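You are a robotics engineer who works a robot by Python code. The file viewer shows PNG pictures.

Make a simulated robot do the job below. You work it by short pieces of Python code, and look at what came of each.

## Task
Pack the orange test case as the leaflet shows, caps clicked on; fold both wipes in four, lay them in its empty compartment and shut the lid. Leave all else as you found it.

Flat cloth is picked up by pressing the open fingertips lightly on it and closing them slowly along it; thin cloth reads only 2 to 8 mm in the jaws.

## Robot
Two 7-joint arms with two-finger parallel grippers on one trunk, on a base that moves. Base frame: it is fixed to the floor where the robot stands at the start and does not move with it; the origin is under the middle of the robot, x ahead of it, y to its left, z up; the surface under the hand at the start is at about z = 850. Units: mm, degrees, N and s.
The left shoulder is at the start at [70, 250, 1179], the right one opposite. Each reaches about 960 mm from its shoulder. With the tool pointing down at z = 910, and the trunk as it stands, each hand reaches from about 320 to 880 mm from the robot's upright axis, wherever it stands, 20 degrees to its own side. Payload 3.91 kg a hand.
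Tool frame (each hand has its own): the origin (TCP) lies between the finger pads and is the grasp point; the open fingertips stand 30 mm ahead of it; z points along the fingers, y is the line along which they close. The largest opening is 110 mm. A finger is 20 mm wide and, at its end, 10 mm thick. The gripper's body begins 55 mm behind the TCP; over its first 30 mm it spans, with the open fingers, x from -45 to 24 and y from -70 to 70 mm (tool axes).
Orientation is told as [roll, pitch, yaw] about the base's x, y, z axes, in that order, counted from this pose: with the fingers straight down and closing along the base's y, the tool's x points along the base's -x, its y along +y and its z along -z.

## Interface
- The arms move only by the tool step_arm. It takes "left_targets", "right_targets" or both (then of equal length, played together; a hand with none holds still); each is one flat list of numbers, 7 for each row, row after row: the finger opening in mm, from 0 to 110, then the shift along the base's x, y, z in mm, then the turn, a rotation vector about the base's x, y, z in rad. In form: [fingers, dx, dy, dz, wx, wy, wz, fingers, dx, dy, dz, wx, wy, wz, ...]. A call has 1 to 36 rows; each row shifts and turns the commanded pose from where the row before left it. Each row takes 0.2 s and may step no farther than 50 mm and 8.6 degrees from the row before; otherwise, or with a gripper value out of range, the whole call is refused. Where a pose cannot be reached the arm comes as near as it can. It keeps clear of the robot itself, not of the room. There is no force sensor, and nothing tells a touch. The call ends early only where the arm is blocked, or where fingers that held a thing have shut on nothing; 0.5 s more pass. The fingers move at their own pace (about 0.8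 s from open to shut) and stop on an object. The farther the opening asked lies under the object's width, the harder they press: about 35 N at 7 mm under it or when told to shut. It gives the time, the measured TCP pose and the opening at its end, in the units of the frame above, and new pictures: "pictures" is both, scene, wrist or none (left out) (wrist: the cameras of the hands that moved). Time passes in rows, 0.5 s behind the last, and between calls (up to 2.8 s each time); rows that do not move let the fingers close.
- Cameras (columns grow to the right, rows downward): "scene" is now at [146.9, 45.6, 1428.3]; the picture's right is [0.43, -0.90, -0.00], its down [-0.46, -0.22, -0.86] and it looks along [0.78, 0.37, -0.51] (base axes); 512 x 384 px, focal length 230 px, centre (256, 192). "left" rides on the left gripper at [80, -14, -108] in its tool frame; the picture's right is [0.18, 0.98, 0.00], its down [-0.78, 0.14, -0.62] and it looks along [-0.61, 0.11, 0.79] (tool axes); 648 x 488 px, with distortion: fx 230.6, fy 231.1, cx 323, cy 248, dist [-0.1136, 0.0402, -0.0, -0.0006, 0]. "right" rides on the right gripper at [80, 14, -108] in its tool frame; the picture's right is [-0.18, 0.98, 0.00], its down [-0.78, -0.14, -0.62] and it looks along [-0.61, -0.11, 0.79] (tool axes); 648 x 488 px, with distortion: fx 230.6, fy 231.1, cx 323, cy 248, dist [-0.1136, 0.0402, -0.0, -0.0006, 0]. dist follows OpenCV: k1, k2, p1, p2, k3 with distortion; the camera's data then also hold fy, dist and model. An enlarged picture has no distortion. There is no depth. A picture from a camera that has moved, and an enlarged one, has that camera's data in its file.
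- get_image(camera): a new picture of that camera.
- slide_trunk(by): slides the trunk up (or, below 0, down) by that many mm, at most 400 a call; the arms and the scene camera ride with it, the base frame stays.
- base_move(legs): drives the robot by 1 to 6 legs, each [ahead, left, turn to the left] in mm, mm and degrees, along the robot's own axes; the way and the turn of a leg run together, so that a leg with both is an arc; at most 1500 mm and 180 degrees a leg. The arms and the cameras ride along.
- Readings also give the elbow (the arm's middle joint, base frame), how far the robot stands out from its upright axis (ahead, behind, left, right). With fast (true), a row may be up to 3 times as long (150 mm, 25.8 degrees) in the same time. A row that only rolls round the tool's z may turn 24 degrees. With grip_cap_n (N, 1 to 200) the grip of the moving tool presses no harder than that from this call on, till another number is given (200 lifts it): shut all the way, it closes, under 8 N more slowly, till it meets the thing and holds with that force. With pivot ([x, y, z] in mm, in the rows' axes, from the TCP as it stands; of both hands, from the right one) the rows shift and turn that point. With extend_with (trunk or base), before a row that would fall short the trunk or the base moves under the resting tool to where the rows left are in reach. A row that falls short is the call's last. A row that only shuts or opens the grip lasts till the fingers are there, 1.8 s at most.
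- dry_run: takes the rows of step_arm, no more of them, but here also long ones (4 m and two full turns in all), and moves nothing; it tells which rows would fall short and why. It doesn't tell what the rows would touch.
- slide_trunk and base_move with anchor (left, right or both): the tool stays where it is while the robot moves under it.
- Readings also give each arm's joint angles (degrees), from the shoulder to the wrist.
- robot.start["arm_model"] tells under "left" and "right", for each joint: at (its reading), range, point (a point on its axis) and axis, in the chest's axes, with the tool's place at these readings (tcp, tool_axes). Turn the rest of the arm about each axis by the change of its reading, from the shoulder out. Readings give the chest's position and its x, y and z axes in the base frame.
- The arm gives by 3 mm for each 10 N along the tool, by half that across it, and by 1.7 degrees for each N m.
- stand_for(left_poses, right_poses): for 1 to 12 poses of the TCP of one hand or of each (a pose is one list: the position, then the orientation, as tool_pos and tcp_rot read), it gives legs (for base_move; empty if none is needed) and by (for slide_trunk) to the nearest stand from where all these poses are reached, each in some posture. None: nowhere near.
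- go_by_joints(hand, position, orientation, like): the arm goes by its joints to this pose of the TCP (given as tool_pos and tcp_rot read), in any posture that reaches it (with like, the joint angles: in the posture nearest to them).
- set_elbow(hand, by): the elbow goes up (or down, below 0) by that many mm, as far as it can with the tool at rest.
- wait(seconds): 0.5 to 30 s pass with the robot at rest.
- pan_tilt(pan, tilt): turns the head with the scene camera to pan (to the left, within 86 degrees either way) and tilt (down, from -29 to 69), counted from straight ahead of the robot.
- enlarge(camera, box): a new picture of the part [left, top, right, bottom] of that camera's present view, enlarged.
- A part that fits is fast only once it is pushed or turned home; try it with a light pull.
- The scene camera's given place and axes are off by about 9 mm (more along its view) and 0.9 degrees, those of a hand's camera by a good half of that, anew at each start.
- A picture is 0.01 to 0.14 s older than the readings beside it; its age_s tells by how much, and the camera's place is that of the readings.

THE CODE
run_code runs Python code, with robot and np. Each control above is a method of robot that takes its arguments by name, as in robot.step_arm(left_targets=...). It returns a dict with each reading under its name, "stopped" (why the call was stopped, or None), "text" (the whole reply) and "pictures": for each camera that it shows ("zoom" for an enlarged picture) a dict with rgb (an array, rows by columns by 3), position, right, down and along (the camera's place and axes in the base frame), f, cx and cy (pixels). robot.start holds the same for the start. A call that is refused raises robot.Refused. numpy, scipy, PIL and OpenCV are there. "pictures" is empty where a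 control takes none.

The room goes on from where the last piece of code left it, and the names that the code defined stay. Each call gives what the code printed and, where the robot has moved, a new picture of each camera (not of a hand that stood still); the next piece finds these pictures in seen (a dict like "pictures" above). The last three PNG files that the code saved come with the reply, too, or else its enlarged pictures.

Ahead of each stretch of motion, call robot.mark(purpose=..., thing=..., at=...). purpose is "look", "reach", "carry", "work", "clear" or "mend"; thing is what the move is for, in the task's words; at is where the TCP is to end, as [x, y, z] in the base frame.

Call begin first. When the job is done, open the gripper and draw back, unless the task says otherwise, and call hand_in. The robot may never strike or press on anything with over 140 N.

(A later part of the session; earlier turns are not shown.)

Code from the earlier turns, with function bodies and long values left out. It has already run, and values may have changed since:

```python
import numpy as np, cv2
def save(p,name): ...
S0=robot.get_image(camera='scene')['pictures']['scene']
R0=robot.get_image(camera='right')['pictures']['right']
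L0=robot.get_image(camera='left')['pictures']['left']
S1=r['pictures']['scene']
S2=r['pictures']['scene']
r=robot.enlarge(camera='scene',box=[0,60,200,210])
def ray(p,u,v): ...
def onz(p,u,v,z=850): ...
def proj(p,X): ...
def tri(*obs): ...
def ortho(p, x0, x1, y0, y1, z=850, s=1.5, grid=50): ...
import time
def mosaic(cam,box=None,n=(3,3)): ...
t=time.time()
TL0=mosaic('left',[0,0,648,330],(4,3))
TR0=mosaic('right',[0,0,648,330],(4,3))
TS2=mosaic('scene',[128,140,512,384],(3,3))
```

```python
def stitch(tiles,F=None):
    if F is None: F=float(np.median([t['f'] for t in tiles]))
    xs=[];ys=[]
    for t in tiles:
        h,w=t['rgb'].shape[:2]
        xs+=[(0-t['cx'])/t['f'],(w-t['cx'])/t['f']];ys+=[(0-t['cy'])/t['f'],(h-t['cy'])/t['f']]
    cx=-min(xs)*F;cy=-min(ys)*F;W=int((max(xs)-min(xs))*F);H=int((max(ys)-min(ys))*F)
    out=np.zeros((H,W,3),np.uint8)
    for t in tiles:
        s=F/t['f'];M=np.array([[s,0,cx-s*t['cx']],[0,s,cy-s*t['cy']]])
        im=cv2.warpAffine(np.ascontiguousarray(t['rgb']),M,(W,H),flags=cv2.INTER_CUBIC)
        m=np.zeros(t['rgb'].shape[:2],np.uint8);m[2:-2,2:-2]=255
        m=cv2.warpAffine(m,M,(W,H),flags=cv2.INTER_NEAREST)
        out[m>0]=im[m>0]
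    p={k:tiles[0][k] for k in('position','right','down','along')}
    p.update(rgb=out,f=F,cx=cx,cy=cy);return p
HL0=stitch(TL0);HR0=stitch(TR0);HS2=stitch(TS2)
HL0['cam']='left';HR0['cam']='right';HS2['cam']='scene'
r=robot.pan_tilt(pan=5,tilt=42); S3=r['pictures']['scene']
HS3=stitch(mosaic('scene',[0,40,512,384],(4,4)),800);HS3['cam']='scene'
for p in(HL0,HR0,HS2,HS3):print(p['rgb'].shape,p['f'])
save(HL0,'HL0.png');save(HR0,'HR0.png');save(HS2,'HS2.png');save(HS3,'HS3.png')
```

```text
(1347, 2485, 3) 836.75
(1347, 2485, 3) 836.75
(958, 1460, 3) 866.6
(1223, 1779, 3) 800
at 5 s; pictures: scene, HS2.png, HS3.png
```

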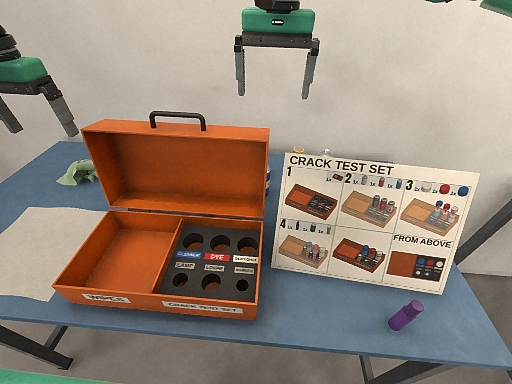

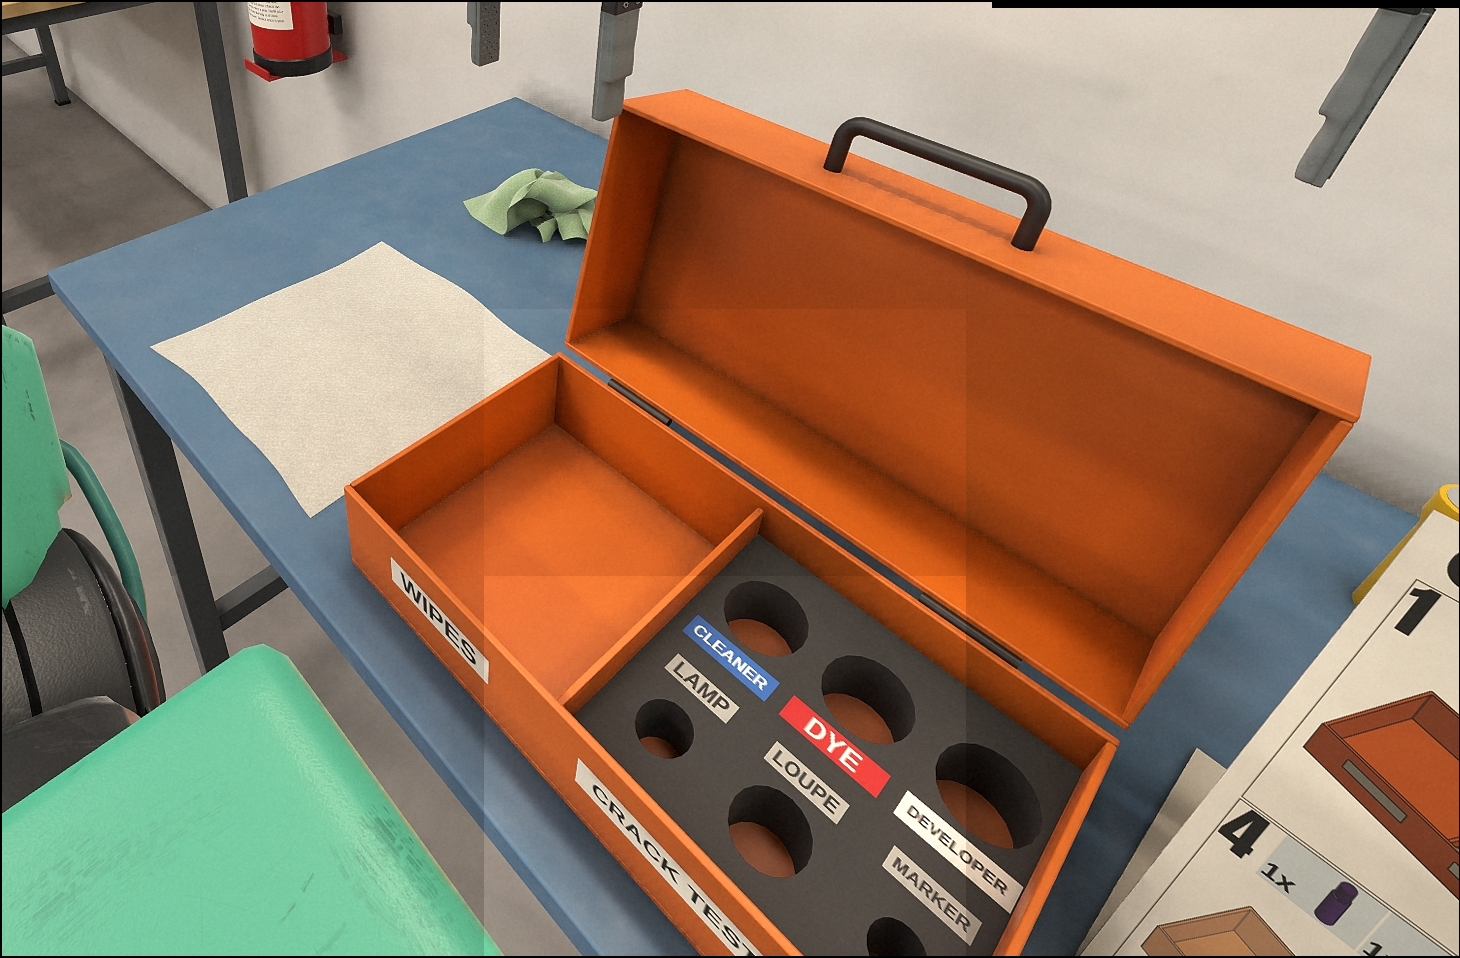

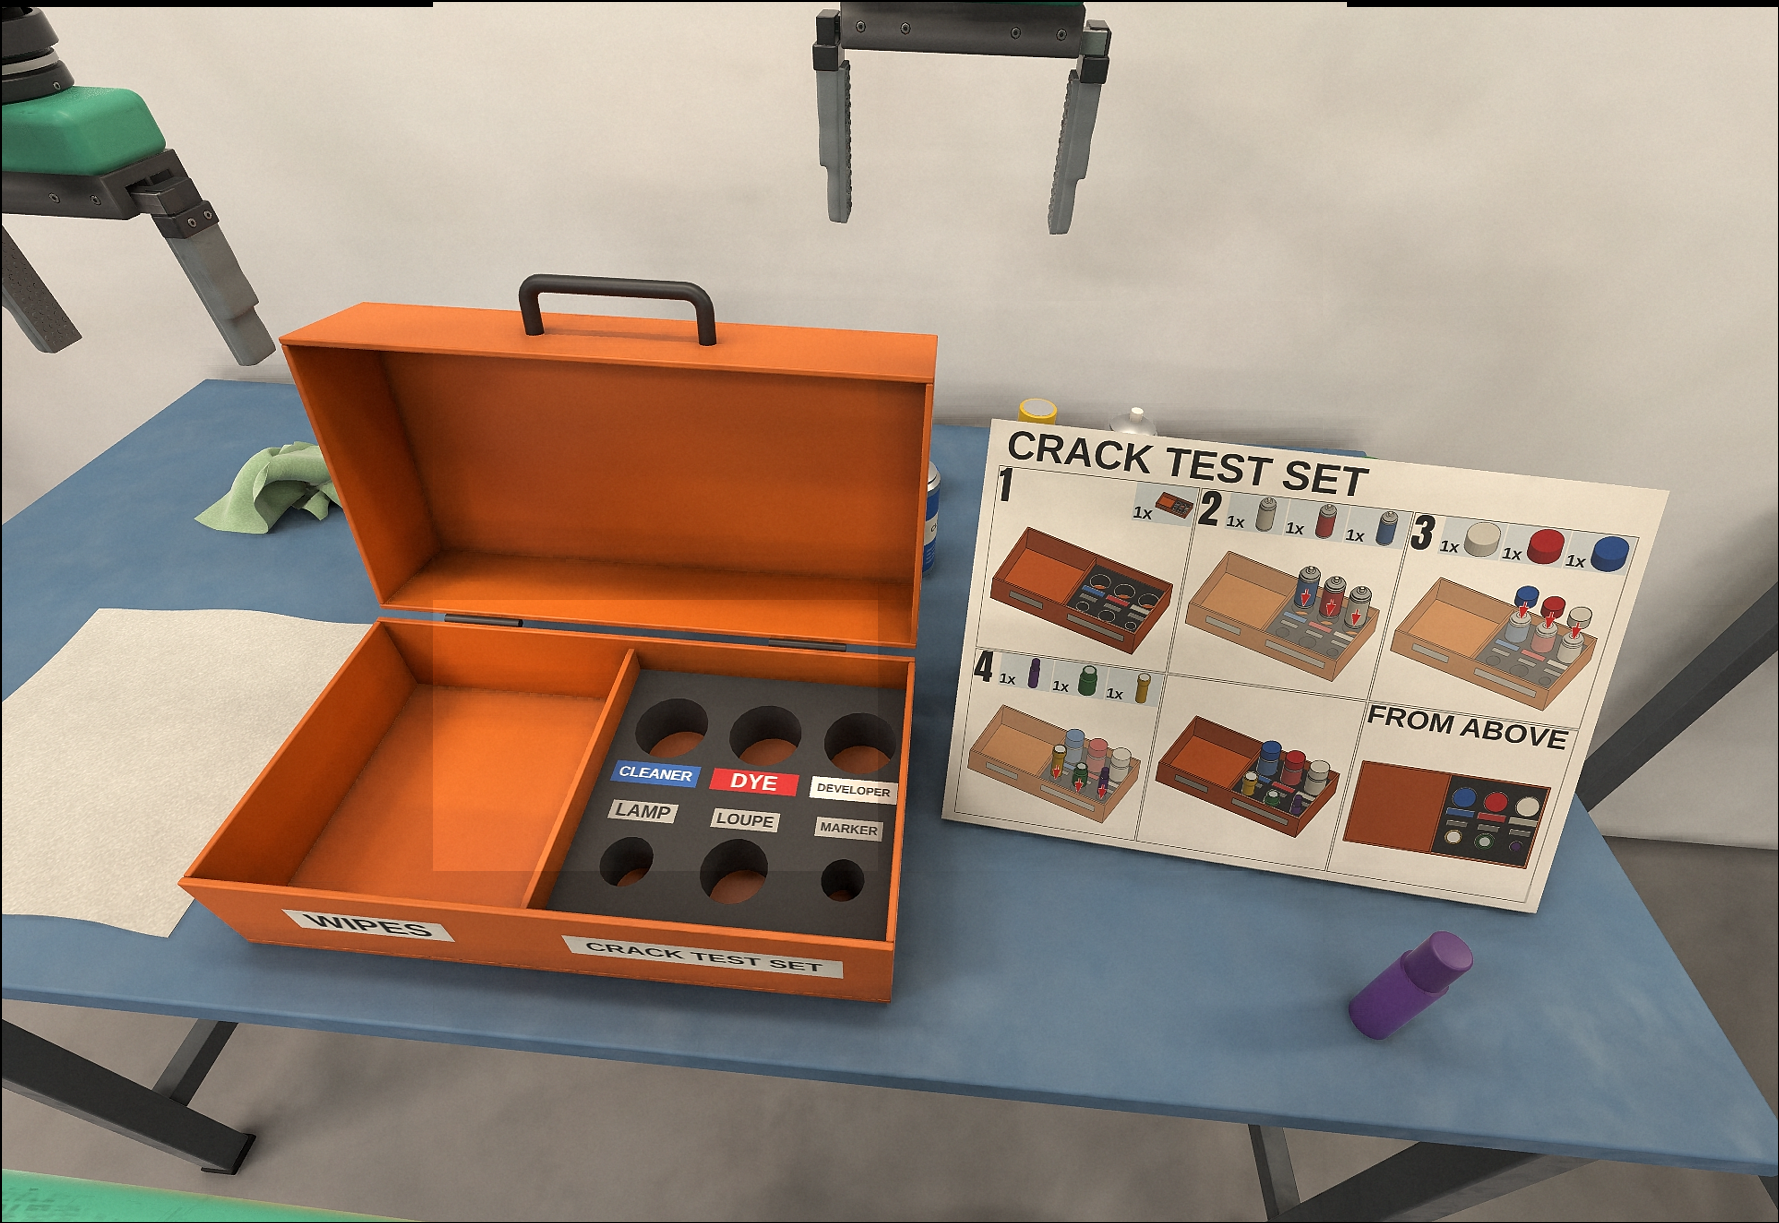

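View /workdir/runs/start0/HL0.png

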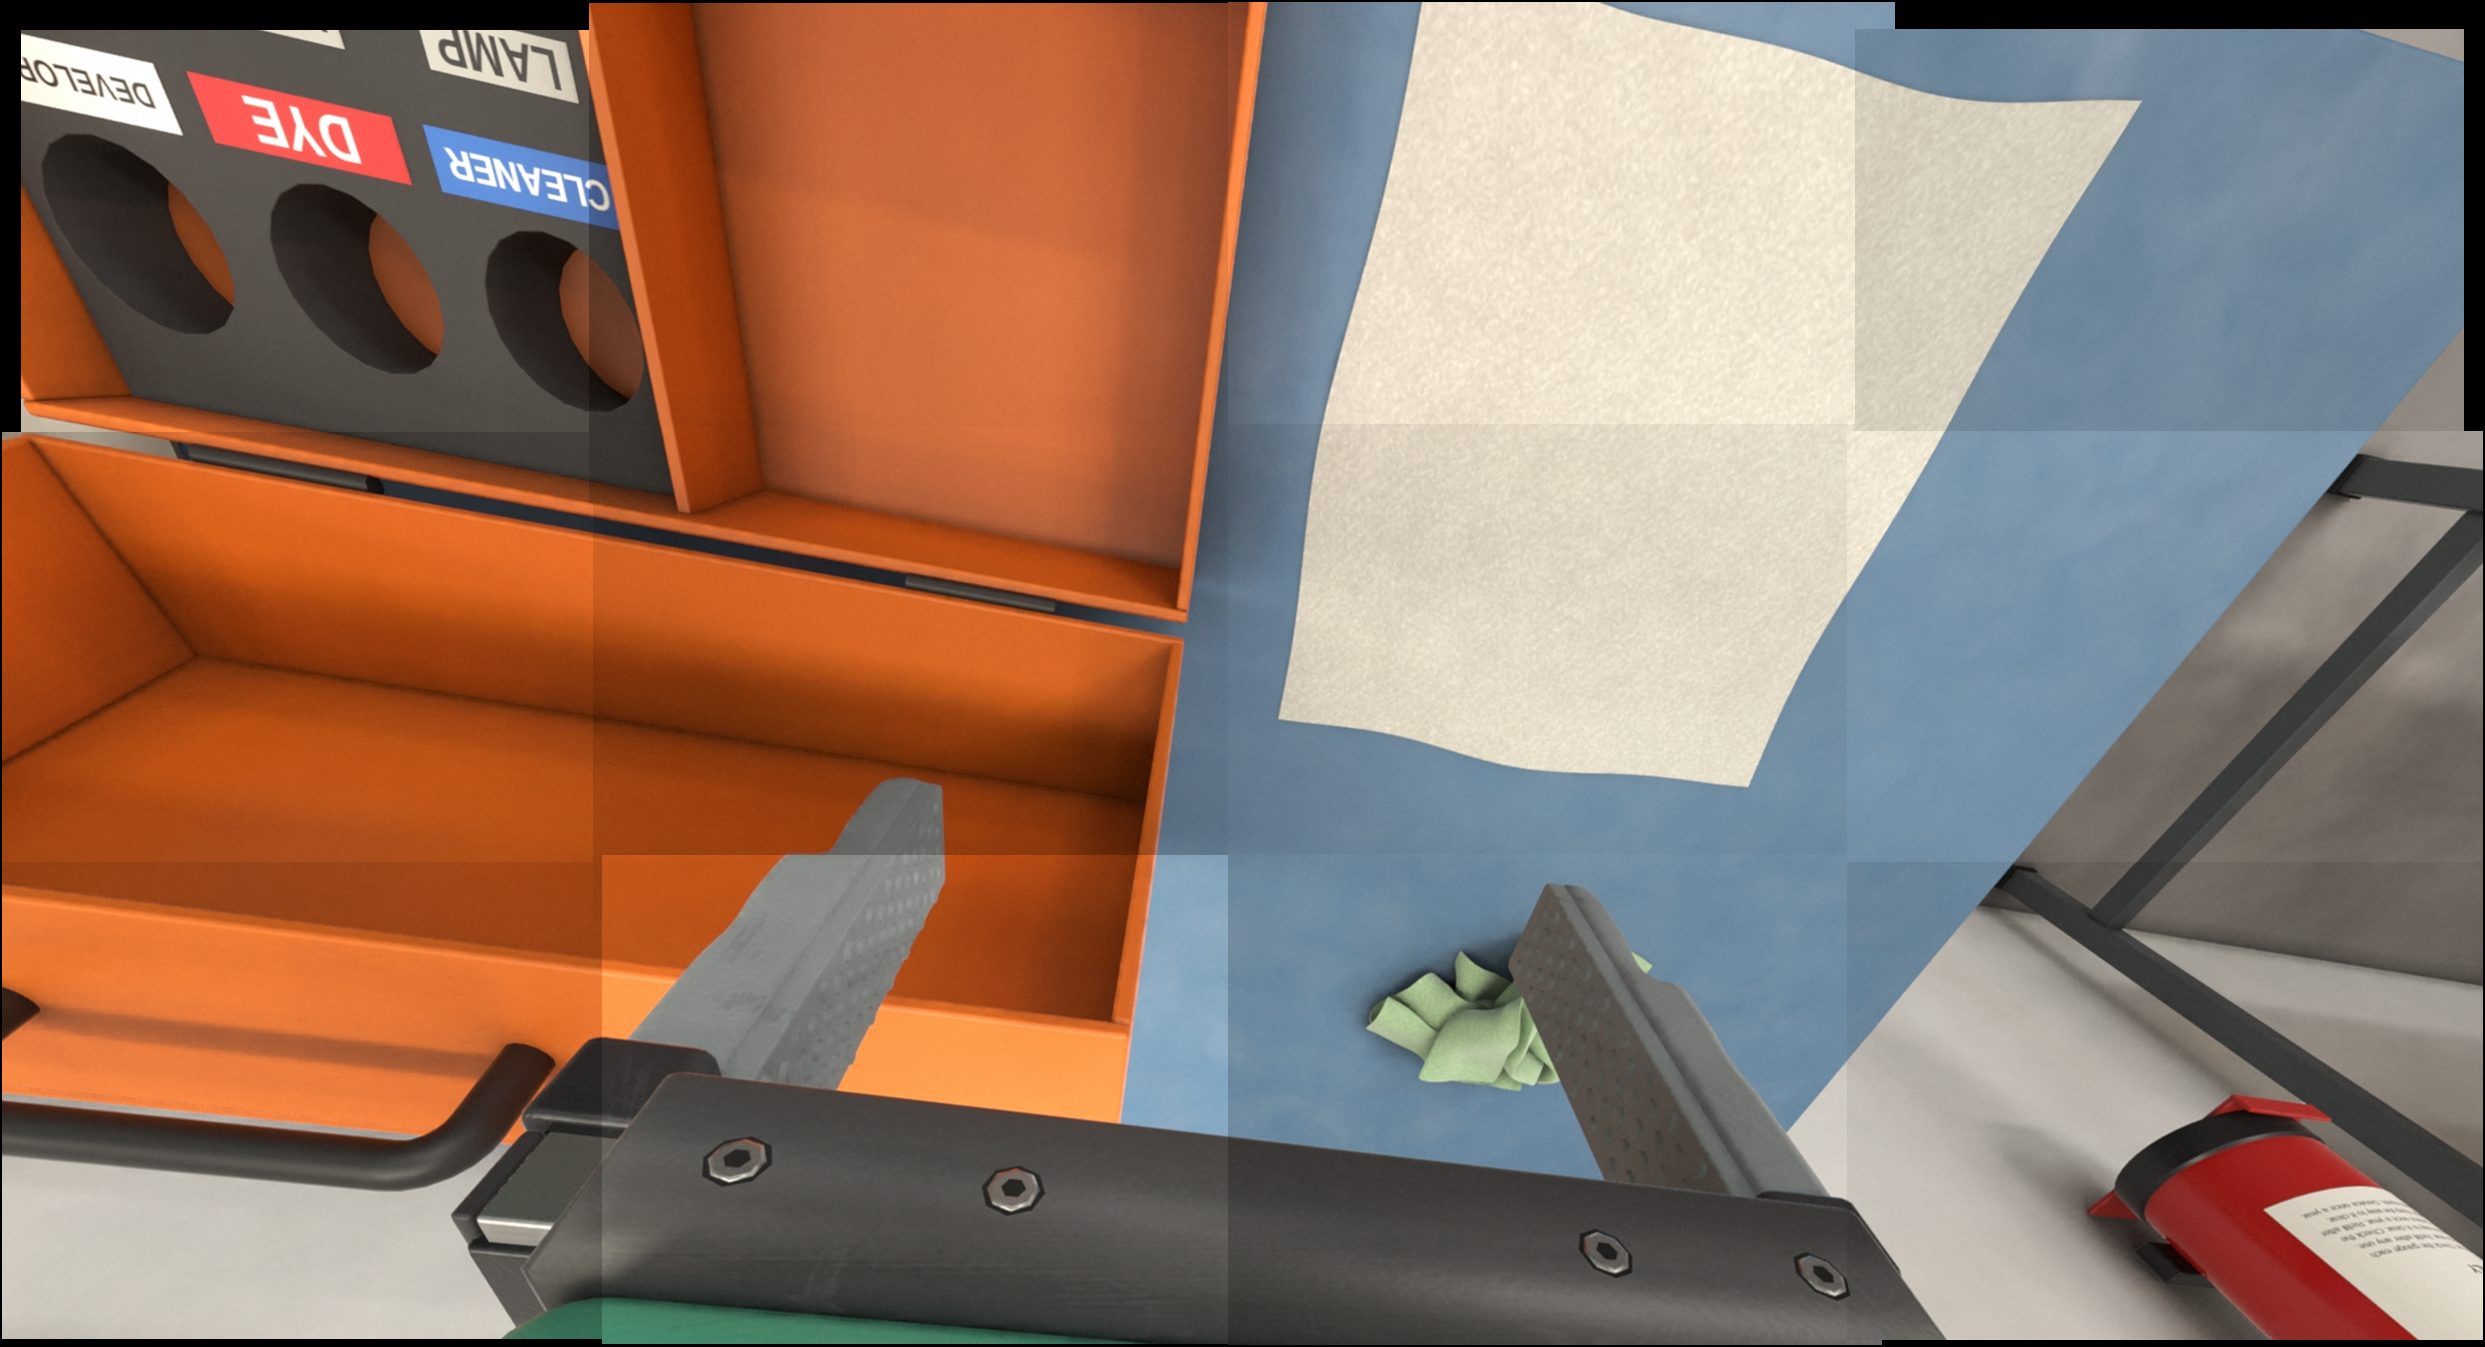

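View /workdir/runs/start0/HR0.png

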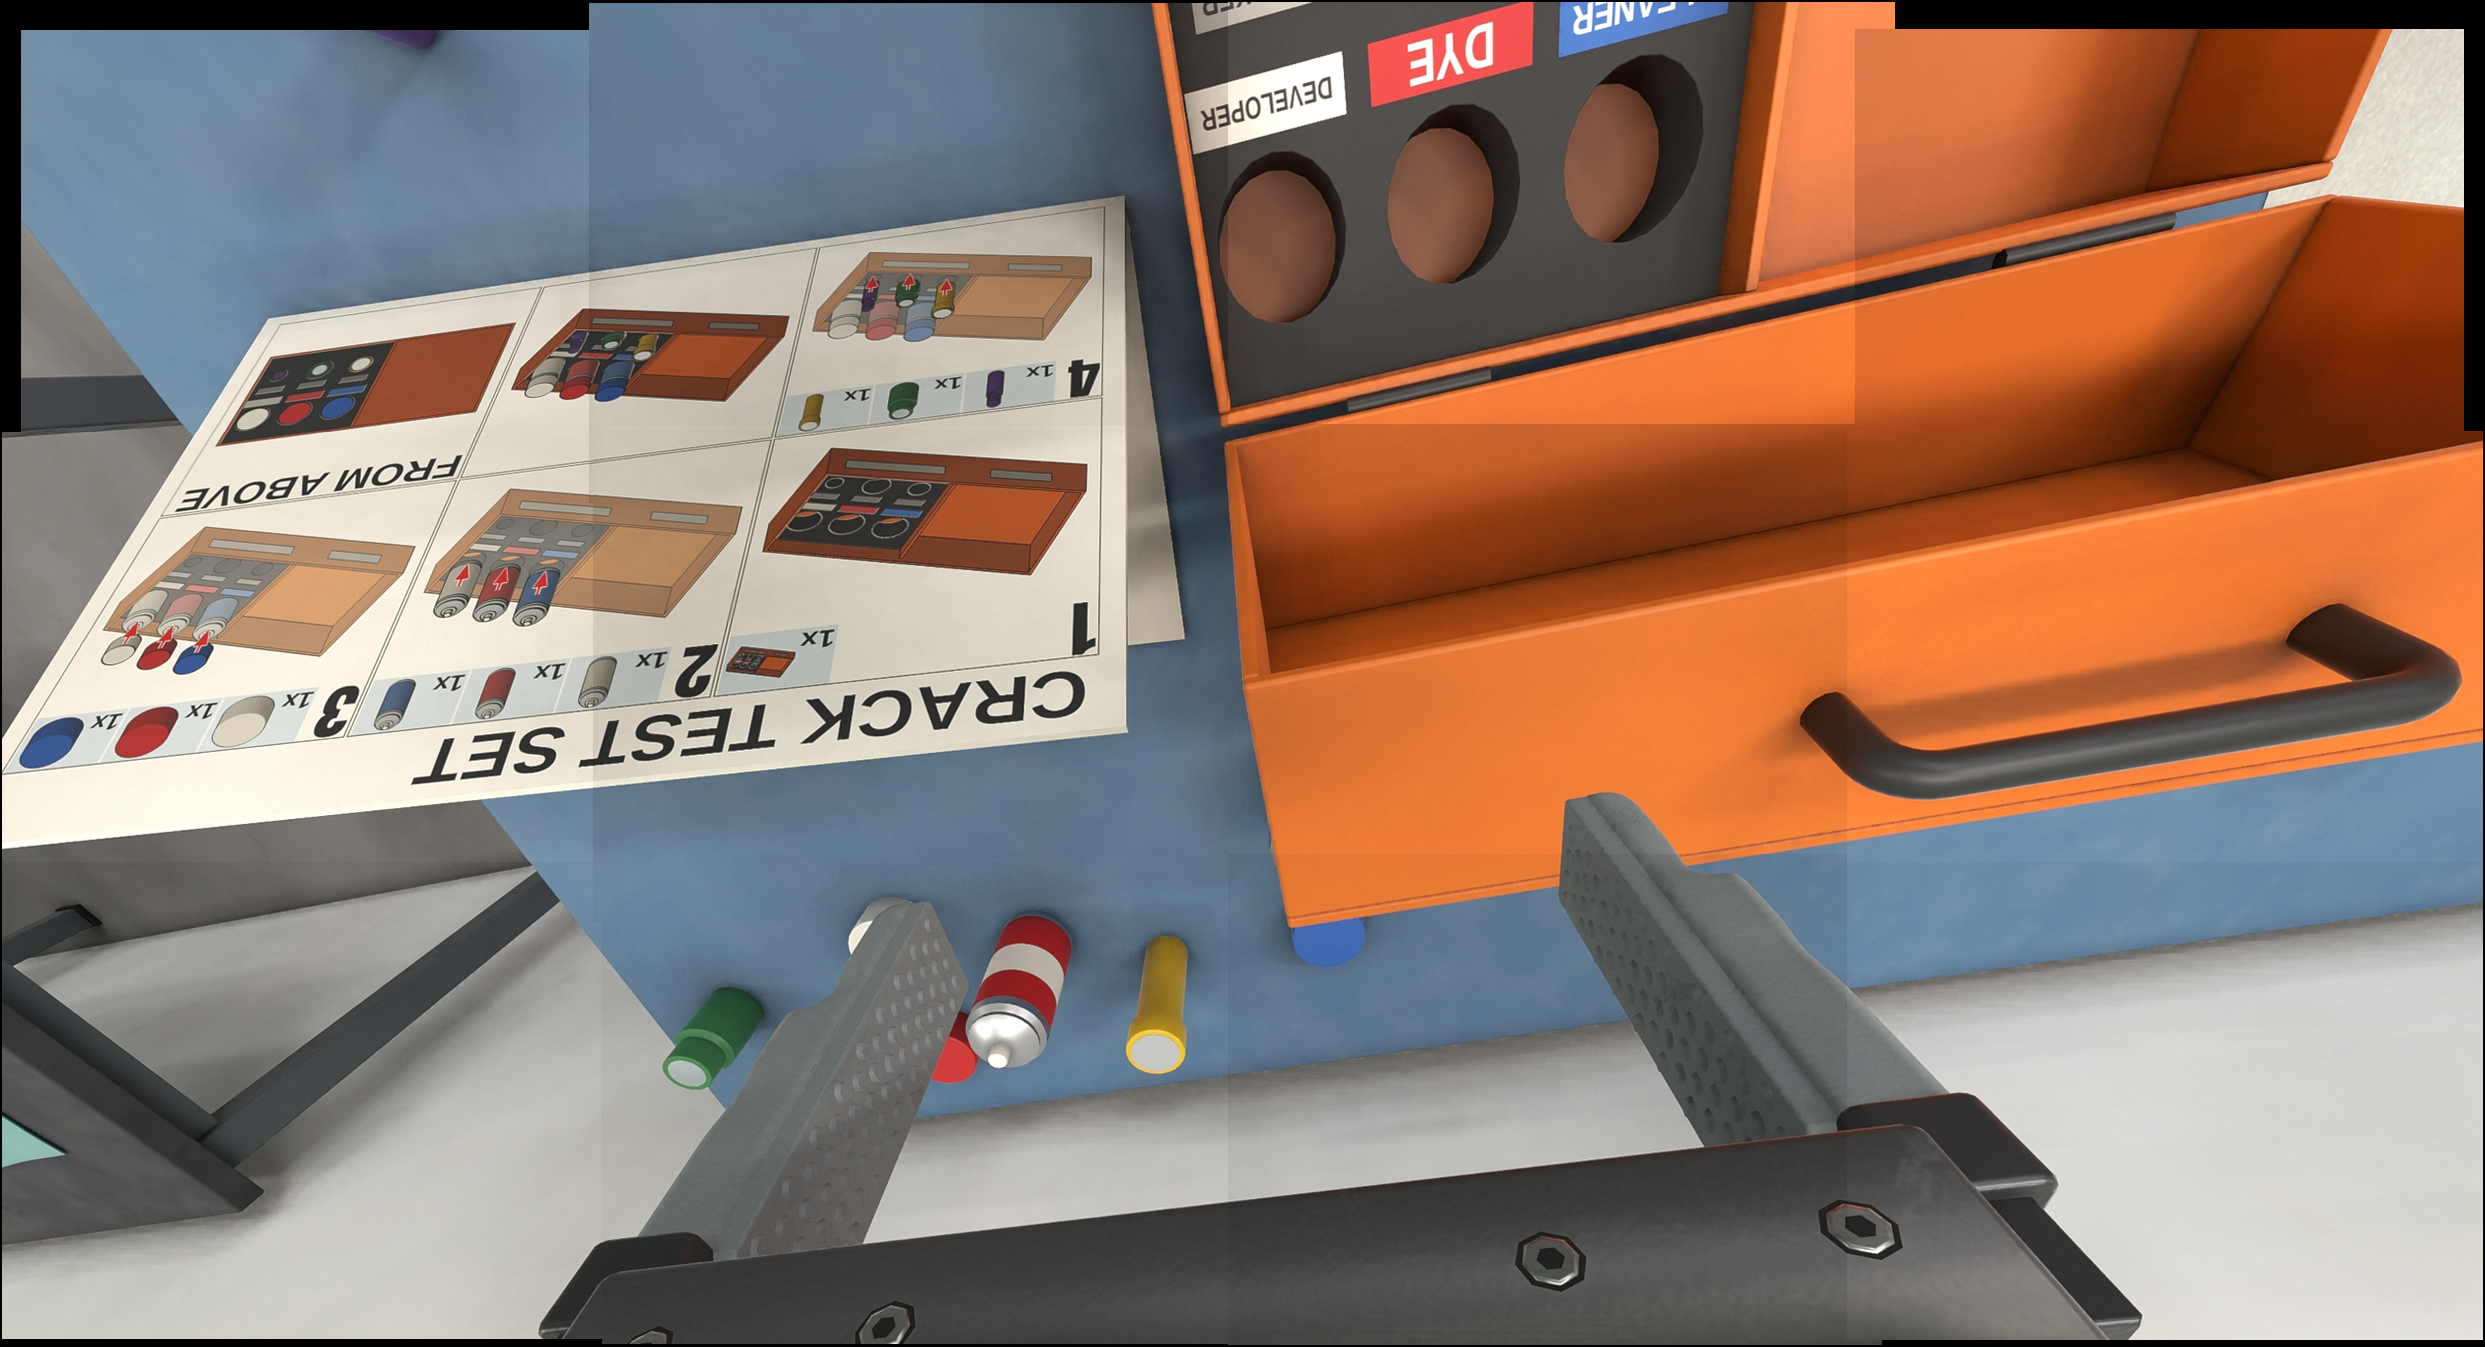

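```python
from scipy.spatial.transform import Rotation as Rot
from scipy.optimize import least_squares
R_home=np.diag([-1.,1,-1])
def rpy2R(rpy): return Rot.from_euler('xyz',rpy,degrees=True).as_matrix()@R_home
def R2rpy(R): return Rot.from_matrix(R@R_home.T).as_euler('xyz',degrees=True)
HS2['cam']='scene'
VIEWS={'HS2':HS2,'HS3':HS3,'HL0':HL0,'HR0':HR0}
OBS={
'HS2':dict(rimBL=(560,353),rimBR=(1119,742),rimFL=(345,487),lidLB=(686,89),lidRB=(1370,355),lidRF=(1360,420),lidLF=(622,104),lidbotL=(566,343),lidbotR=(1126,727),
 dyeBL=(791,696),dyeBR=(891,775),dyeFR=(880,798),dyeFL=(779,717),clBL=(695,615),clBR=(779,681),clFR=(768,701),clFL=(682,633),devBL=(904,790),devFL=(893,813),
 lampBL=(676,654),lampBR=(739,708),wFarL=(382,241),wNearL=(150,347),wNearR=(310,517),tabFarL=(515,97),standB=(1196,748),leafTL=(1433,510),botFL=(352,562)),
'HS3':dict(rimBL=(379,618),rimBR=(915,658),rimFL=(178,882),botFL=(249,941),lidLB=(363,302),lidRB=(938,335),lidRF=(935,380),lidLF=(280,340),
 dyeBL=(713,768),dyeBR=(798,775),dyeFR=(796,796),dyeFL=(709,789),clBL=(617,761),clBR=(701,767),clFR=(697,788),clFL=(611,781),devBL=(811,776),devFL=(809,798),
 lampBL=(613,799),lampBR=(679,805),wFarL=(99,608),wNearR=(167,937),tabFarL=(206,379),leafTL=(992,419),leafBL=(942,819),leafBR=(1536,912),lamptop=(1038,407),rednoz=(1137,410)),
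'HL0':dict(rimBL=(1187,621),rimBR=(27,413),lidLF=(1130,1026),dyeFR=(187,71),dyeFL=(392,117),dyeBL=(412,185),dyeBR=(215,141),clFR=(423,124),clBR=(443,191),devFL=(153,63),devBL=(183,135),
 lampBL=(579,103),lampBR=(431,68),wNearL=(2141,100),wFarL=(1748,787),lidbotL=(1183,641)),
'HR0':dict(rimBR=(1222,426),rimBL=(2331,174),lidRF=(1244,686),lidRB=(1290,927),dyeFR=(1368,44),dyeBR=(1372,107),dyeBL=(1533,64),clBR=(1558,57),clBL=(1727,13),devFL=(1342,51),devBL=(1346,114),
 leafBL=(1124,196),leafTL=(1127,732),leafBR=(268,319),standB=(1185,638),lamptop=(1156,1052),rednoz=(997,1060),lidbotR=(1225,443),lidbotL=(2335,196))}
rd=r
def toolpts(rd,h,pts): return np.array(rd[h+'_tool_pos'])+np.array(pts)@rpy2R(rd[h+'_tcp_rot']).T
FIX=[('HR0',toolpts(rd,'right',[[10,55,30],[-10,55,30],[10,-55,30],[-10,-55,30]]),[(1567,801),(1560,895),(928,903),(967,990)]),
('HL0',toolpts(rd,'left',[[10,-55,30],[-10,-55,30],[10,55,30],[-10,55,30]]),[(941,787),(944,880),(1549,884),(1510,968)])]
for n,P,uv in FIX: print(proj(VIEWS[n],P),uv)
def corr(p,m,e=None):
    R=np.stack([p['right'],p['down'],p['along']],1).astype(float)
    U,_,Vt=np.linalg.svd(R);R=U@Vt
    pos=np.array(p['position'],float)+R@m[:3]; R=R@Rot.from_rotvec(np.radians(m[3:6])).as_matrix()
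    if e is not None:
        pos=pos+e[:3]; R=Rot.from_rotvec(np.radians(e[3:6])).as_matrix()@R
    q=dict(p);q.update(position=pos,right=R[:,0],down=R[:,1],along=R[:,2]);return q
CAMS=['scene','left','right']
PLANES={'table':['wFarL','wNearL','wNearR','tabFarL','botFL','standB','leafBL','leafBR'],
 'foam':['dyeBL','dyeBR','dyeFR','dyeFL','clBL','clBR','clFR','clFL','devBL','devFL','lampBL','lampBR'],'rim':['rimBL','rimBR','rimFL']}
PSIG={'table':2.,'foam':.3,'rim':.5}
def bundle(verbose=True,fixsig=4.):
    vn=list(OBS); names=sorted({k for v in OBS.values() for k in v})
    names=[k for k in names if sum(k in OBS[v] for v in vn)>=2]
    X0=np.array([tri(*[(VIEWS[v],*OBS[v][k]) for v in vn if k in OBS[v]])[0] for k in names])
    ix={k:i for i,k in enumerate(names)}
    pl=list(PLANES)
    x0=np.r_[np.zeros(18+6*len(vn)),[np.mean([X0[ix[k],2] for k in PLANES[p] if k in ix]) for p in pl],X0.ravel()]
    def un(x):
        M=dict(zip(CAMS,x[:18].reshape(3,6)));E=dict(zip(vn,x[18:18+6*len(vn)].reshape(-1,6)));o=18+6*len(vn)
        return M,E,x[o:o+len(pl)],x[o+len(pl):].reshape(-1,3)
    def f(x):
        M,E,Z,X=un(x);res=[]
        for c in CAMS: res+=list(M[c]/(np.array([5,5,8,.6,.6,.6]) if c=='scene' else np.array([3,3,4,.35,.35,.35])))
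        for v in vn:
            c=VIEWS[v]['cam']
            res+=list(E[v]/(VIEWS[v].get('sig') if VIEWS[v].get('sig') is not None else np.array([.7]*3+[.07]*3) if c=='scene' else np.array([2.]*3+[.25]*3)))
            q=corr(VIEWS[v],M[c],E[v]);ks=[k for k in OBS[v] if k in ix]
            res+=list(((proj(q,X[[ix[k] for k in ks]])-np.array([OBS[v][k] for k in ks]))/1.5).ravel())
        for v,P,uv in FIX:
            q=corr(VIEWS[v],M[VIEWS[v]['cam']]);res+=list(((proj(q,P)-np.array(uv))/fixsig).ravel())
        for z,p in zip(Z,pl): res+=[(X[ix[k],2]-z)/PSIG[p] for k in PLANES[p] if k in ix]
        return np.array(res)
    s=least_squares(f,x0,loss='soft_l1',f_scale=2)
    M,E,Z,X=un(s.x)
    C={v:corr(VIEWS[v],M[VIEWS[v]['cam']],E[v]) for v in vn}
    PT={k:X[ix[k]] for k in names}
    if verbose:
        with np.printoptions(precision=2):
            print('cost',s.cost,'planes',dict(zip(pl,Z.round(1))))
            for c in CAMS:print(c,M[c])
            for v in vn:
                e={k:np.linalg.norm(proj(C[v],PT[k])[0]-OBS[v][k]) for k in OBS[v] if k in ix}
                print(v,E[v],'rms',np.sqrt(np.mean(np.square(list(e.values())))).round(1),{k:round(x,1) for k,x in e.items() if x>3.5})
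    return M,C,PT
M,C,PT=bundle()
for k,v in PT.items():print(k,v)
for n,P,uv in FIX: print(proj(corr(VIEWS[n],M[VIEWS[n]['cam']]),P)-uv)
```

```text
[[1538.2  784.3]
 [1534.1  882.6]
 [ 941.8  883.1]
 [ 980.4  967.4]] [(1567, 801), (1560, 895), (928, 903), (967, 990)]
[[ 938.8  790.7]
 [ 942.9  887.5]
 [1529.3  886.7]
 [1491.3  969.8]] [(941, 787), (944, 880), (1549, 884), (1510, 968)]
cost 38.911917197888855 planes {'table': np.float64(855.1), 'foam': np.float64(901.2), 'rim': np.float64(935.0)}
scene [ 2.04  8.37 -6.88 -0.26  0.47 -1.14]
left [-3.78  0.53  4.41  0.15  0.58  0.16]
right [-0.98 -4.27  9.97  0.12  0.    0.11]
HS2 [ 0.05 -0.01 -0.13 -0.01 -0.01 -0.01] rms 1.7 {'lidLF': np.float64(4.1), 'dyeFR': np.float64(3.7)}
HS3 [-0.12 -0.01  0.07  0.    0.    0.01] rms 0.7 {}
HL0 [ 0.7  -0.09  1.73  0.37  0.1   0.1 ] rms 0.8 {}
HR0 [-0.09  0.26 -1.14  0.05  0.04 -0.04] rms 0.7 {}
botFL [314.8 435.8 855.1]
clBL [446.5 224.3 901.1]
clBR [447.4 162.7 901.2]
clFL [428.9 222.8 901.2]
clFR [431.  161.7 901.1]
devBL [448.5  81.6 901.2]
devFL [431.6  81.1 901.2]
dyeBL [447.4 153.  901.2]
dyeBR [448.3  91.3 901.3]
dyeFL [430.7 152.3 901. ]
dyeFR [431.7  90.8 901.2]
lampBL [415.4 215.8 901.2]
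lampBR [416.  170.  901.2]
lamptop [858.2 -86.7 968.5]
leafBL [450.9 -14.4 855.3]
leafBR [ 422.7 -429.9  856.9]
leafTL [ 602.   -24.5 1112.8]
lidLB [ 667.   446.6 1134.9]
lidLF [ 575.9  440.9 1150.3]
lidRB [ 667.    17.5 1138.2]
lidRF [ 582.3   15.6 1151.1]
lidbotL [539.1 440.3 941.7]
lidbotR [544.2  16.  941.4]
rednoz [ 829.2 -178.4  990.3]
rimBL [532.3 441.  935.1]
rimBR [538.4  15.5 934.8]
rimFL [316.8 437.8 935. ]
standB [640.8 -26.9 855. ]
tabFarL [973.8 968.4 855.1]
wFarL [582.6 774.3 854.7]
wNearL [302.5 770.  854.1]
wNearR [312.2 491.1 855. ]
[[-1.2 -4.6]
 [-0.6  5.3]
 [-0.8 -0.9]
 [ 2.5  0.3]]
[[ 0.9 -3.3]
 [ 1.3  4.2]
 [-1.  -1.5]
 [-2.5  0.1]]
at 5 s; pictures: none, as the robot has not moved
```

```python
a=ortho(C['HS3'],310,550,0,260,z=901.2,s=3.5,grid=20);b=ortho(C['HR0'],310,550,0,260,z=901.2,s=3.5,grid=20)
save(np.hstack([a,b]),'a.png')
def circ(p,uvs,z):
    P=np.array([onz(p,u,v,z) for u,v in uvs])[:,:2]
    A=np.c_[2*P,np.ones(len(P))];s=np.linalg.lstsq(A,(P**2).sum(1),rcond=None)[0]
    r=np.sqrt(s[2]+s[0]**2+s[1]**2);return s[:2].round(1),round(2*r,1),np.abs(np.linalg.norm(P-s[:2],axis=1)-r).max().round(1)
c=C['HR0']
print('red can base',onz(c,1036,940,855),'lamp base',onz(c,1165,955,855),'loupe base',onz(c,735,1010,855))
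print('blue cap',onz(c,1329,938,890),'red cap',onz(c,950,1055,890),'white',onz(c,878,940,890))
c=C['HS3']
print('marker base',circ(c,[(1349,1012),(1357,1031),(1375,1039),(1392,1034)],855))
for z in (940,950,960,970): print('marker top',z,circ(c,[(1425,950),(1430,936),(1445,932),(1466,941),(1473,958),(1463,972),(1440,969)],z))
print('blue can',onz(c,930,572,855), 'table corners',onz(c,1779,1110,855),onz(c,1779,1163,855),onz(c,0,988,855),onz(C['HS2'],48,272,855),onz(c,1365,452,855))
print('handle',tri((C['HS3'],534,331),(C['HS2'],833,166),(C['HR0'],2315,630)),tri((C['HS3'],707,342),(C['HS2'],1022,245),(C['HR0'],1824,712)))
print('leaf TR', onz(c,1669,491,1113))
```

```text
red can base [ 831.  -180.5  855. ] lamp base [860.8 -89.  855. ] loupe base [ 854.1 -436.6  855. ]
blue cap [842.8  34.  890. ] red cap [ 900.6 -265.6  890. ] white [ 790.8 -274.6  890. ]
marker base (array([ 342.3, -291.1]), np.float64(25.7), np.float64(1.0))
marker top 940 (array([ 350.9, -302.6]), np.float64(25.1), np.float64(1.8))
marker top 950 (array([ 346.3, -296. ]), np.float64(24.6), np.float64(1.8))
marker top 960 (array([ 341.7, -289.3]), np.float64(24.1), np.float64(1.7))
marker top 970 (array([ 337.1, -282.7]), np.float64(23.5), np.float64(1.7))
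blue can [719.7   9.9 855. ] table corners [ 315.6 -518.2  855. ] [ 288.2 -499.3  855. ] [272.5 570.  855. ] [269.2 957.8 855. ] [ 993.4 -505.3  855. ]
handle (array([ 616.9,  289.3, 1147.5]), [0.5, 1.0, 1.2]) (array([ 617.3,  169.9, 1147.5]), [0.4, 0.4, 0.6])
leaf TR [ 573.2 -441.7 1113. ]
at 5 s; pictures: a.png
```

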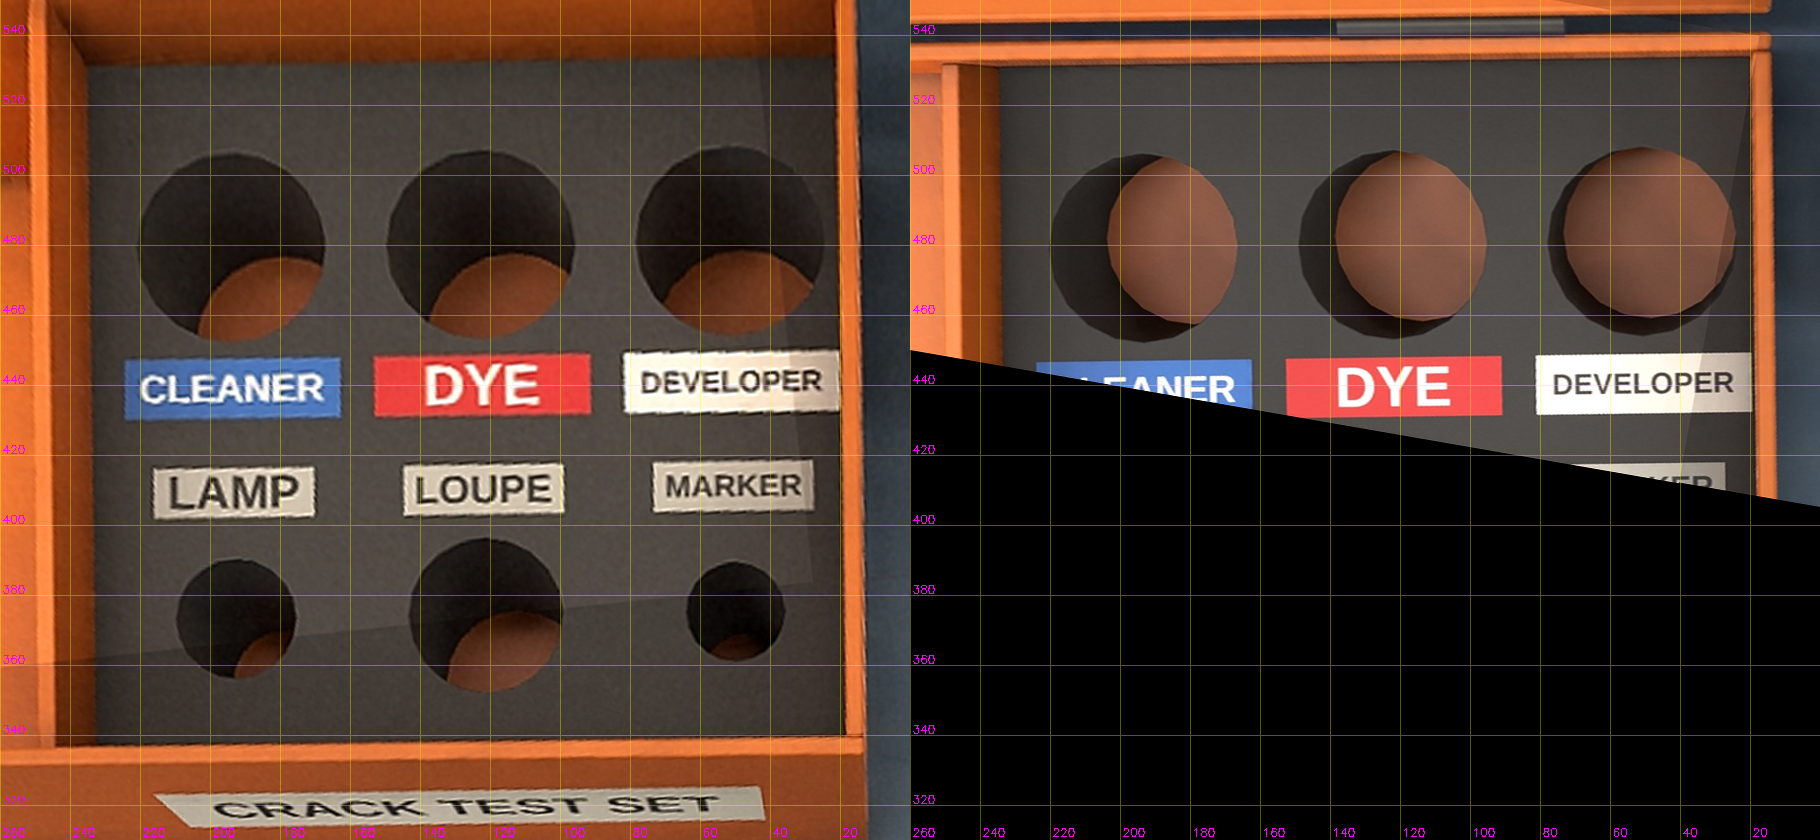

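```python
HOLE=dict(blue=[479.4,193.7],red=[480.1,122.6],white=[481.3,51.3],lamp=[373.1,192.4],loupe=[374.3,121.1],marker=[375.4,49.7])
print(robot.stand_for(right_poses=[[900,-266,890,0,0,-30],[854,-437,930,0,0,-30],[480,194,970,0,0,0],[374,121,940,0,0,0]]))
print(robot.stand_for(right_poses=[[980,-266,890,0,0,-30]])['text'])
print(robot.stand_for(right_poses=[[1150,-266,1000,0,0,-30]])['text'])
d=robot.dry_run(right_targets=[110,120,-20,0,0,0,-1.5,110,0,0,0,0,0,-1.6])
print(d)
c=C['HS2'];print('chest corner',[onz(c,262,647,z) for z in(1240,1260,1280)])
c=C['HS3'];print([ (onz(c,0,1170,z),onz(c,430,1222,z)) for z in(1240,1260,1280)])
s1=corr(S1,M['scene']);print('other table',onz(s1,372,157,850),onz(s1,420,340,0),'table leg',onz(C['HS3'],230,1168,0))
```

```text
{'stopped': None, 'text': 'legs: [[150.0, -75.0, 0.0], [0.0, 0.0, 15.0]]\nby: 0.0', 'legs': [[150.0, -75.0, 0.0], [0.0, 0.0, 15.0]], 'by': 0.0, 'pictures': {}}
legs: [[300.0, 0.0, 0.0]]
by: 0.0
legs: [[300.0, 0.0, 0.0], [0.0, 0.0, 15.0]]
by: 0.0
{'stopped': None, 'text': 'every row is in reach', 'every row is in reach': '', 'pictures': {}}
chest corner [array([ 152.7,  179.6, 1240. ]), array([ 148.7,  167.1, 1260. ]), array([ 144.7,  154.7, 1280. ])]
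[(array([ 152.5,  152.4, 1240. ]), array([ 153. ,   79.2, 1240. ])), (array([ 150.7,  135. , 1260. ]), array([ 151.1,   70.6, 1260. ])), (array([ 148.9,  117.6, 1280. ]), array([ 149.2,   61.9, 1280. ]))]
other table [ 1001.9 -1039.6   850. ] [  354.9 -1131.7     0. ] table leg [299.7 919.5  -0. ]
at 5 s; pictures: scene
```

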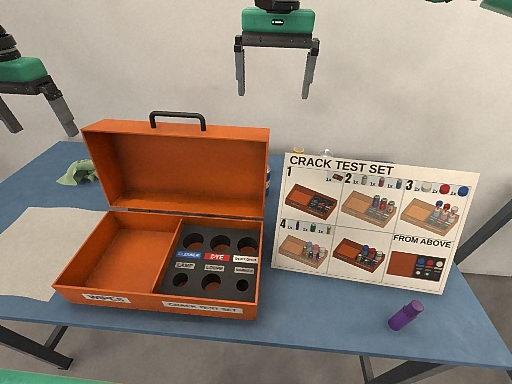

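```python
for x in(1200,1300,1500): print(x,robot.stand_for(right_poses=[[x,-266,1000,0,0,-30]])['text'].replace('\n',' '))
AM=robot.start['arm_model']
def fk(h,q,chest=None,cax=None):
    m=AM[h];R=np.eye(3);t=np.zeros(3);pts=[]
    for i in range(7):
        p=np.array(m['point'][i]);a=np.array(m['axis'][i]);a=a/np.linalg.norm(a)
        pts.append(R@p+t)
        Ri=Rot.from_rotvec(a*np.radians(q[i]-m['at'][i])).as_matrix()
        t=R@(p-Ri@p)+t;R=R@Ri
    pts.append(R@np.array(m['tcp'])+t);Rt=R@np.array(m['tool_axes']).T
    pts=np.array(pts)
    if chest is not None:
        A=np.eye(3) if cax is None else np.array(cax).T
        pts=pts@A.T+chest;Rt=A@Rt
    return pts,Rt
ST=r
for h in('left','right'):
    p,Rt=fk(h,ST[h+'_joint angles'],ST['chest position'],ST['chest axes']);print(p,R2rpy(Rt),ST[h+'_tool_pos'])
save(ortho(C['HS3'],200,1000,-600,300,z=855,s=1),'a.png')
```

```text
1200 legs: None by: None
1300 legs: None by: None
1500 legs: None by: None
[[  70.   174.3 1179.3]
 [  70.   249.9 1179.4]
 [  92.3  350.2 1241.3]
 [ 163.4  579.2 1387.4]
 [ 279.7  550.8 1397.2]
 [ 513.2  457.1 1395.8]
 [ 513.1  456.8 1340.8]
 [ 513.1  456.1 1205.8]] [-0.3  0.  -0.1] [517.1, 458.1, 1202.6]
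[[  70.  -174.5 1179.3]
 [  70.  -250.1 1179.4]
 [ 164.9 -270.6 1249.8]
 [ 391.6 -298.9 1413. ]
 [ 462.9 -205.8 1438.9]
 [ 585.9   11.6 1469.3]
 [ 585.9   11.5 1414.3]
 [ 585.6   11.5 1279.3]] [-0.   0.1  0.5] [590.1, 13.6, 1277.1]
at 5 s; pictures: scene, a.png
```

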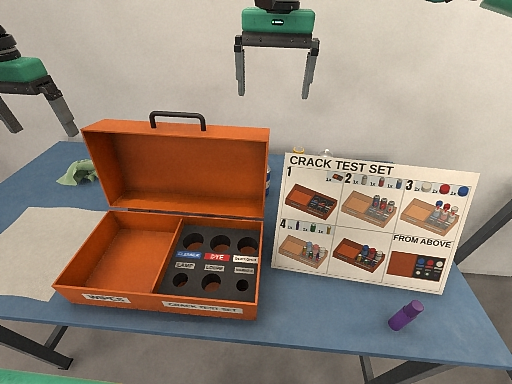

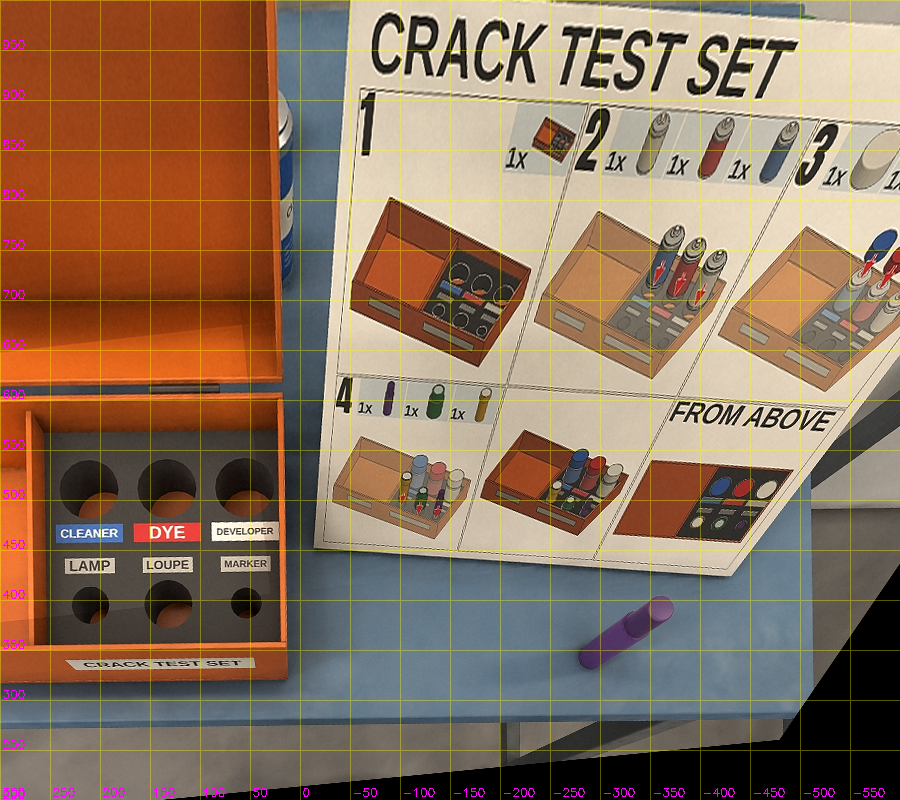

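```python
from scipy.ndimage import gaussian_filter1d
def upd(r):
    global ST
    if 'right_tool_pos' in r: ST=r
    if r.get('stopped'): print('STOPPED:',r['stopped'])
    return r
def pose(h): return np.array(ST[h+'_tool_pos'],float),rpy2R(ST[h+'_tcp_rot'])
def ori(yaw=0,pitch=0,roll=0):
    # pitch>0: fingers lean toward the side the hand camera looks at; roll>0: fingers lean to tool +y
    return Rot.from_euler('ZYX',[yaw,-pitch,roll],degrees=True).as_matrix()@R_home
GRIP={'left':110.,'right':110.}
def dense(h,wps,v=42,w=7.5,start=None):
    p,R=pose(h) if start is None else start[:2]; g=GRIP[h] if start is None else start[2]
    P=[p];Q=[Rot.from_matrix(R).as_quat()];G=[g];T=[0.]
    for wp in wps:
        p2=p if wp[0] is None else np.array(wp[0],float);R2=R if len(wp)<2 or wp[1] is None else wp[1];g2=g if len(wp)<3 or wp[2] is None else wp[2]
        vv=wp[3] if len(wp)>3 else v
        rv=Rot.from_matrix(R2@R.T).as_rotvec()
        t=max(np.linalg.norm(p2-p)/vv,np.degrees(np.linalg.norm(rv))/w,.05);n=max(1,int(np.ceil(t*20)))
        for i in range(1,n+1):
            s=i/n;q=(Rot.from_rotvec(rv*s)*Rot.from_matrix(R)).as_quat()
            if q@Q[-1]<0:q=-q
            P.append(p+(p2-p)*s);Q.append(q);G.append(g+(g2-g)*s);T.append(T[-1]+t/n)
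        p,R,g=p2,R2,g2
    return np.array(T),np.c_[np.array(P),np.array(Q),np.array(G)]
def sample(T,A,sm=.6,N=None):
    pad=2*sm
    if N is None: N=int(np.ceil(T[-1]+2*pad*.6))
    tt=np.arange(-pad-3*sm,T[-1]+pad+3*sm,.05)
    B=np.stack([np.interp(tt,T,A[:,i]) for i in range(A.shape[1])],1)
    if sm>0:B=gaussian_filter1d(B,sm/.05,axis=0,mode='nearest')
    ts=np.linspace(-pad*.6,T[-1]+pad*.6,N+1)
    S=np.stack([np.interp(ts,tt,B[:,i]) for i in range(A.shape[1])],1);S[0]=A[0];S[-1]=A[-1]
    return S
def torows(S):
    rows=[]
    for a,b in zip(S[:-1],S[1:]):
        rv=(Rot.from_quat(b[3:7])*Rot.from_quat(a[3:7]).inv()).as_rotvec()
        rows.append([float(np.clip(b[7],0,110)),*(b[:3]-a[:3]),*rv])
    return np.array(rows)
def plan(h,wps,v=42,w=7.5,sm=.6,N=None):
    T,A=dense(h,wps,v,w);return torows(sample(T,A,sm,N))
def show(hs=('left','right')):
    for h in hs: print(h,ST[h+'_tool_pos'],ST[h+'_tcp_rot'],'g',ST[h+'_gripper_width'],'elbow',ST[h+'_elbow'],'q',ST[h+'_joint angles'])
    print('t',ST['time_s'],'base',ST['robot x, y, heading'],'chest',ST['chest position'],'out',ST['stands out'])
def run(rows,**kw):
    n=len(next(iter(rows.values())));k=int(np.ceil(n/36));m=int(np.ceil(n/k))
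    for i in range(0,n,m):
        r=upd(robot.step_arm(**{h+'_targets':[float(x) for x in rows[h][i:i+m].ravel()] for h in rows},**kw))
        for h in rows: GRIP[h]=float(rows[h][min(i+m,n)-1,0])
        if r.get('stopped'): print(r['text']);break
    show(list(rows));return r
def dry(rows):
    n=len(next(iter(rows.values())));k=int(np.ceil(n/36))
    if k>1:
        rr={}
        for h,a in rows.items():
            o=[]
            for i in range(0,n,k):
                R=Rot.identity()
                for x in a[i:i+k]:R=Rot.from_rotvec(x[4:])*R
                o.append([a[i,0],*a[i:i+k,1:4].sum(0),*R.as_rotvec()])
            rr[h]=np.array(o)
        rows=rr
    return robot.dry_run(**{h+'_targets':[float(x) for x in rows[h].ravel()] for h in rows})['text']
def move(h,wps,v=42,w=7.5,sm=.6,check=True,**kw):
    rows={h:plan(h,wps,v,w,sm)}
    if check:
        t=dry(rows)
        if 'every row is in reach' not in t: print('DRY:',t);raise RuntimeError('unreachable')
    return run(rows,**kw)
def plan2(wl,wr,v=42,w=7.5,sm=.6):
    a=dense('left',wl,v,w);b=dense('right',wr,v,w);N=int(np.ceil(max(a[0][-1],b[0][-1])+2.4*sm))
    return {'left':torows(sample(*a,sm,N)),'right':torows(sample(*b,sm,N))}
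def move2(wl,wr,v=42,w=7.5,sm=.6,check=True,**kw):
    rows=plan2(wl,wr,v,w,sm)
    if check:
        t=dry(rows)
        if 'every row is in reach' not in t: print('DRY:',t);raise RuntimeError('unreachable')
    return run(rows,**kw)
def hi(cam,box=None,n=(3,2),F=None):
    if box is None: box=[0,0,648,330] if cam!='scene' else [0,40,512,384]
    p=stitch(mosaic(cam,box,n),F);p['cam']=cam;return p
def zoom(cam,box):
    p=dict(robot.enlarge(camera=cam,box=[int(x) for x in box])['pictures']['zoom']);p['cam']=cam;return p
def cc(p,cam=None): return corr(p,M[cam or p['cam']])
robot.mark(purpose='reach',thing='blue cleaner can behind the lid',at=[735,-30,1270])
r=move('right',[([670,-10,1275],ori(-90),95),([735,-30,1270],ori(-180),110)],w=8)
H1=hi('right',F=600);save(H1,'a.png')
```

```text
right [734.1, -31.6, 1270.3] [0.2, -0.3, -179.9] g 108.9 elbow [409.9, -205.0, 1387.1] q [123.1, -4.2, -126.8, 33.1, -41.0, 99.6, 30.2]
t 11.1 base [-0.1, -0.2, 0.1] chest [4.5, 1.8, 1179.6] out [840.0, 290.0, 660.0, 310.0]
at 11 s; pictures: scene, right, a.png
```

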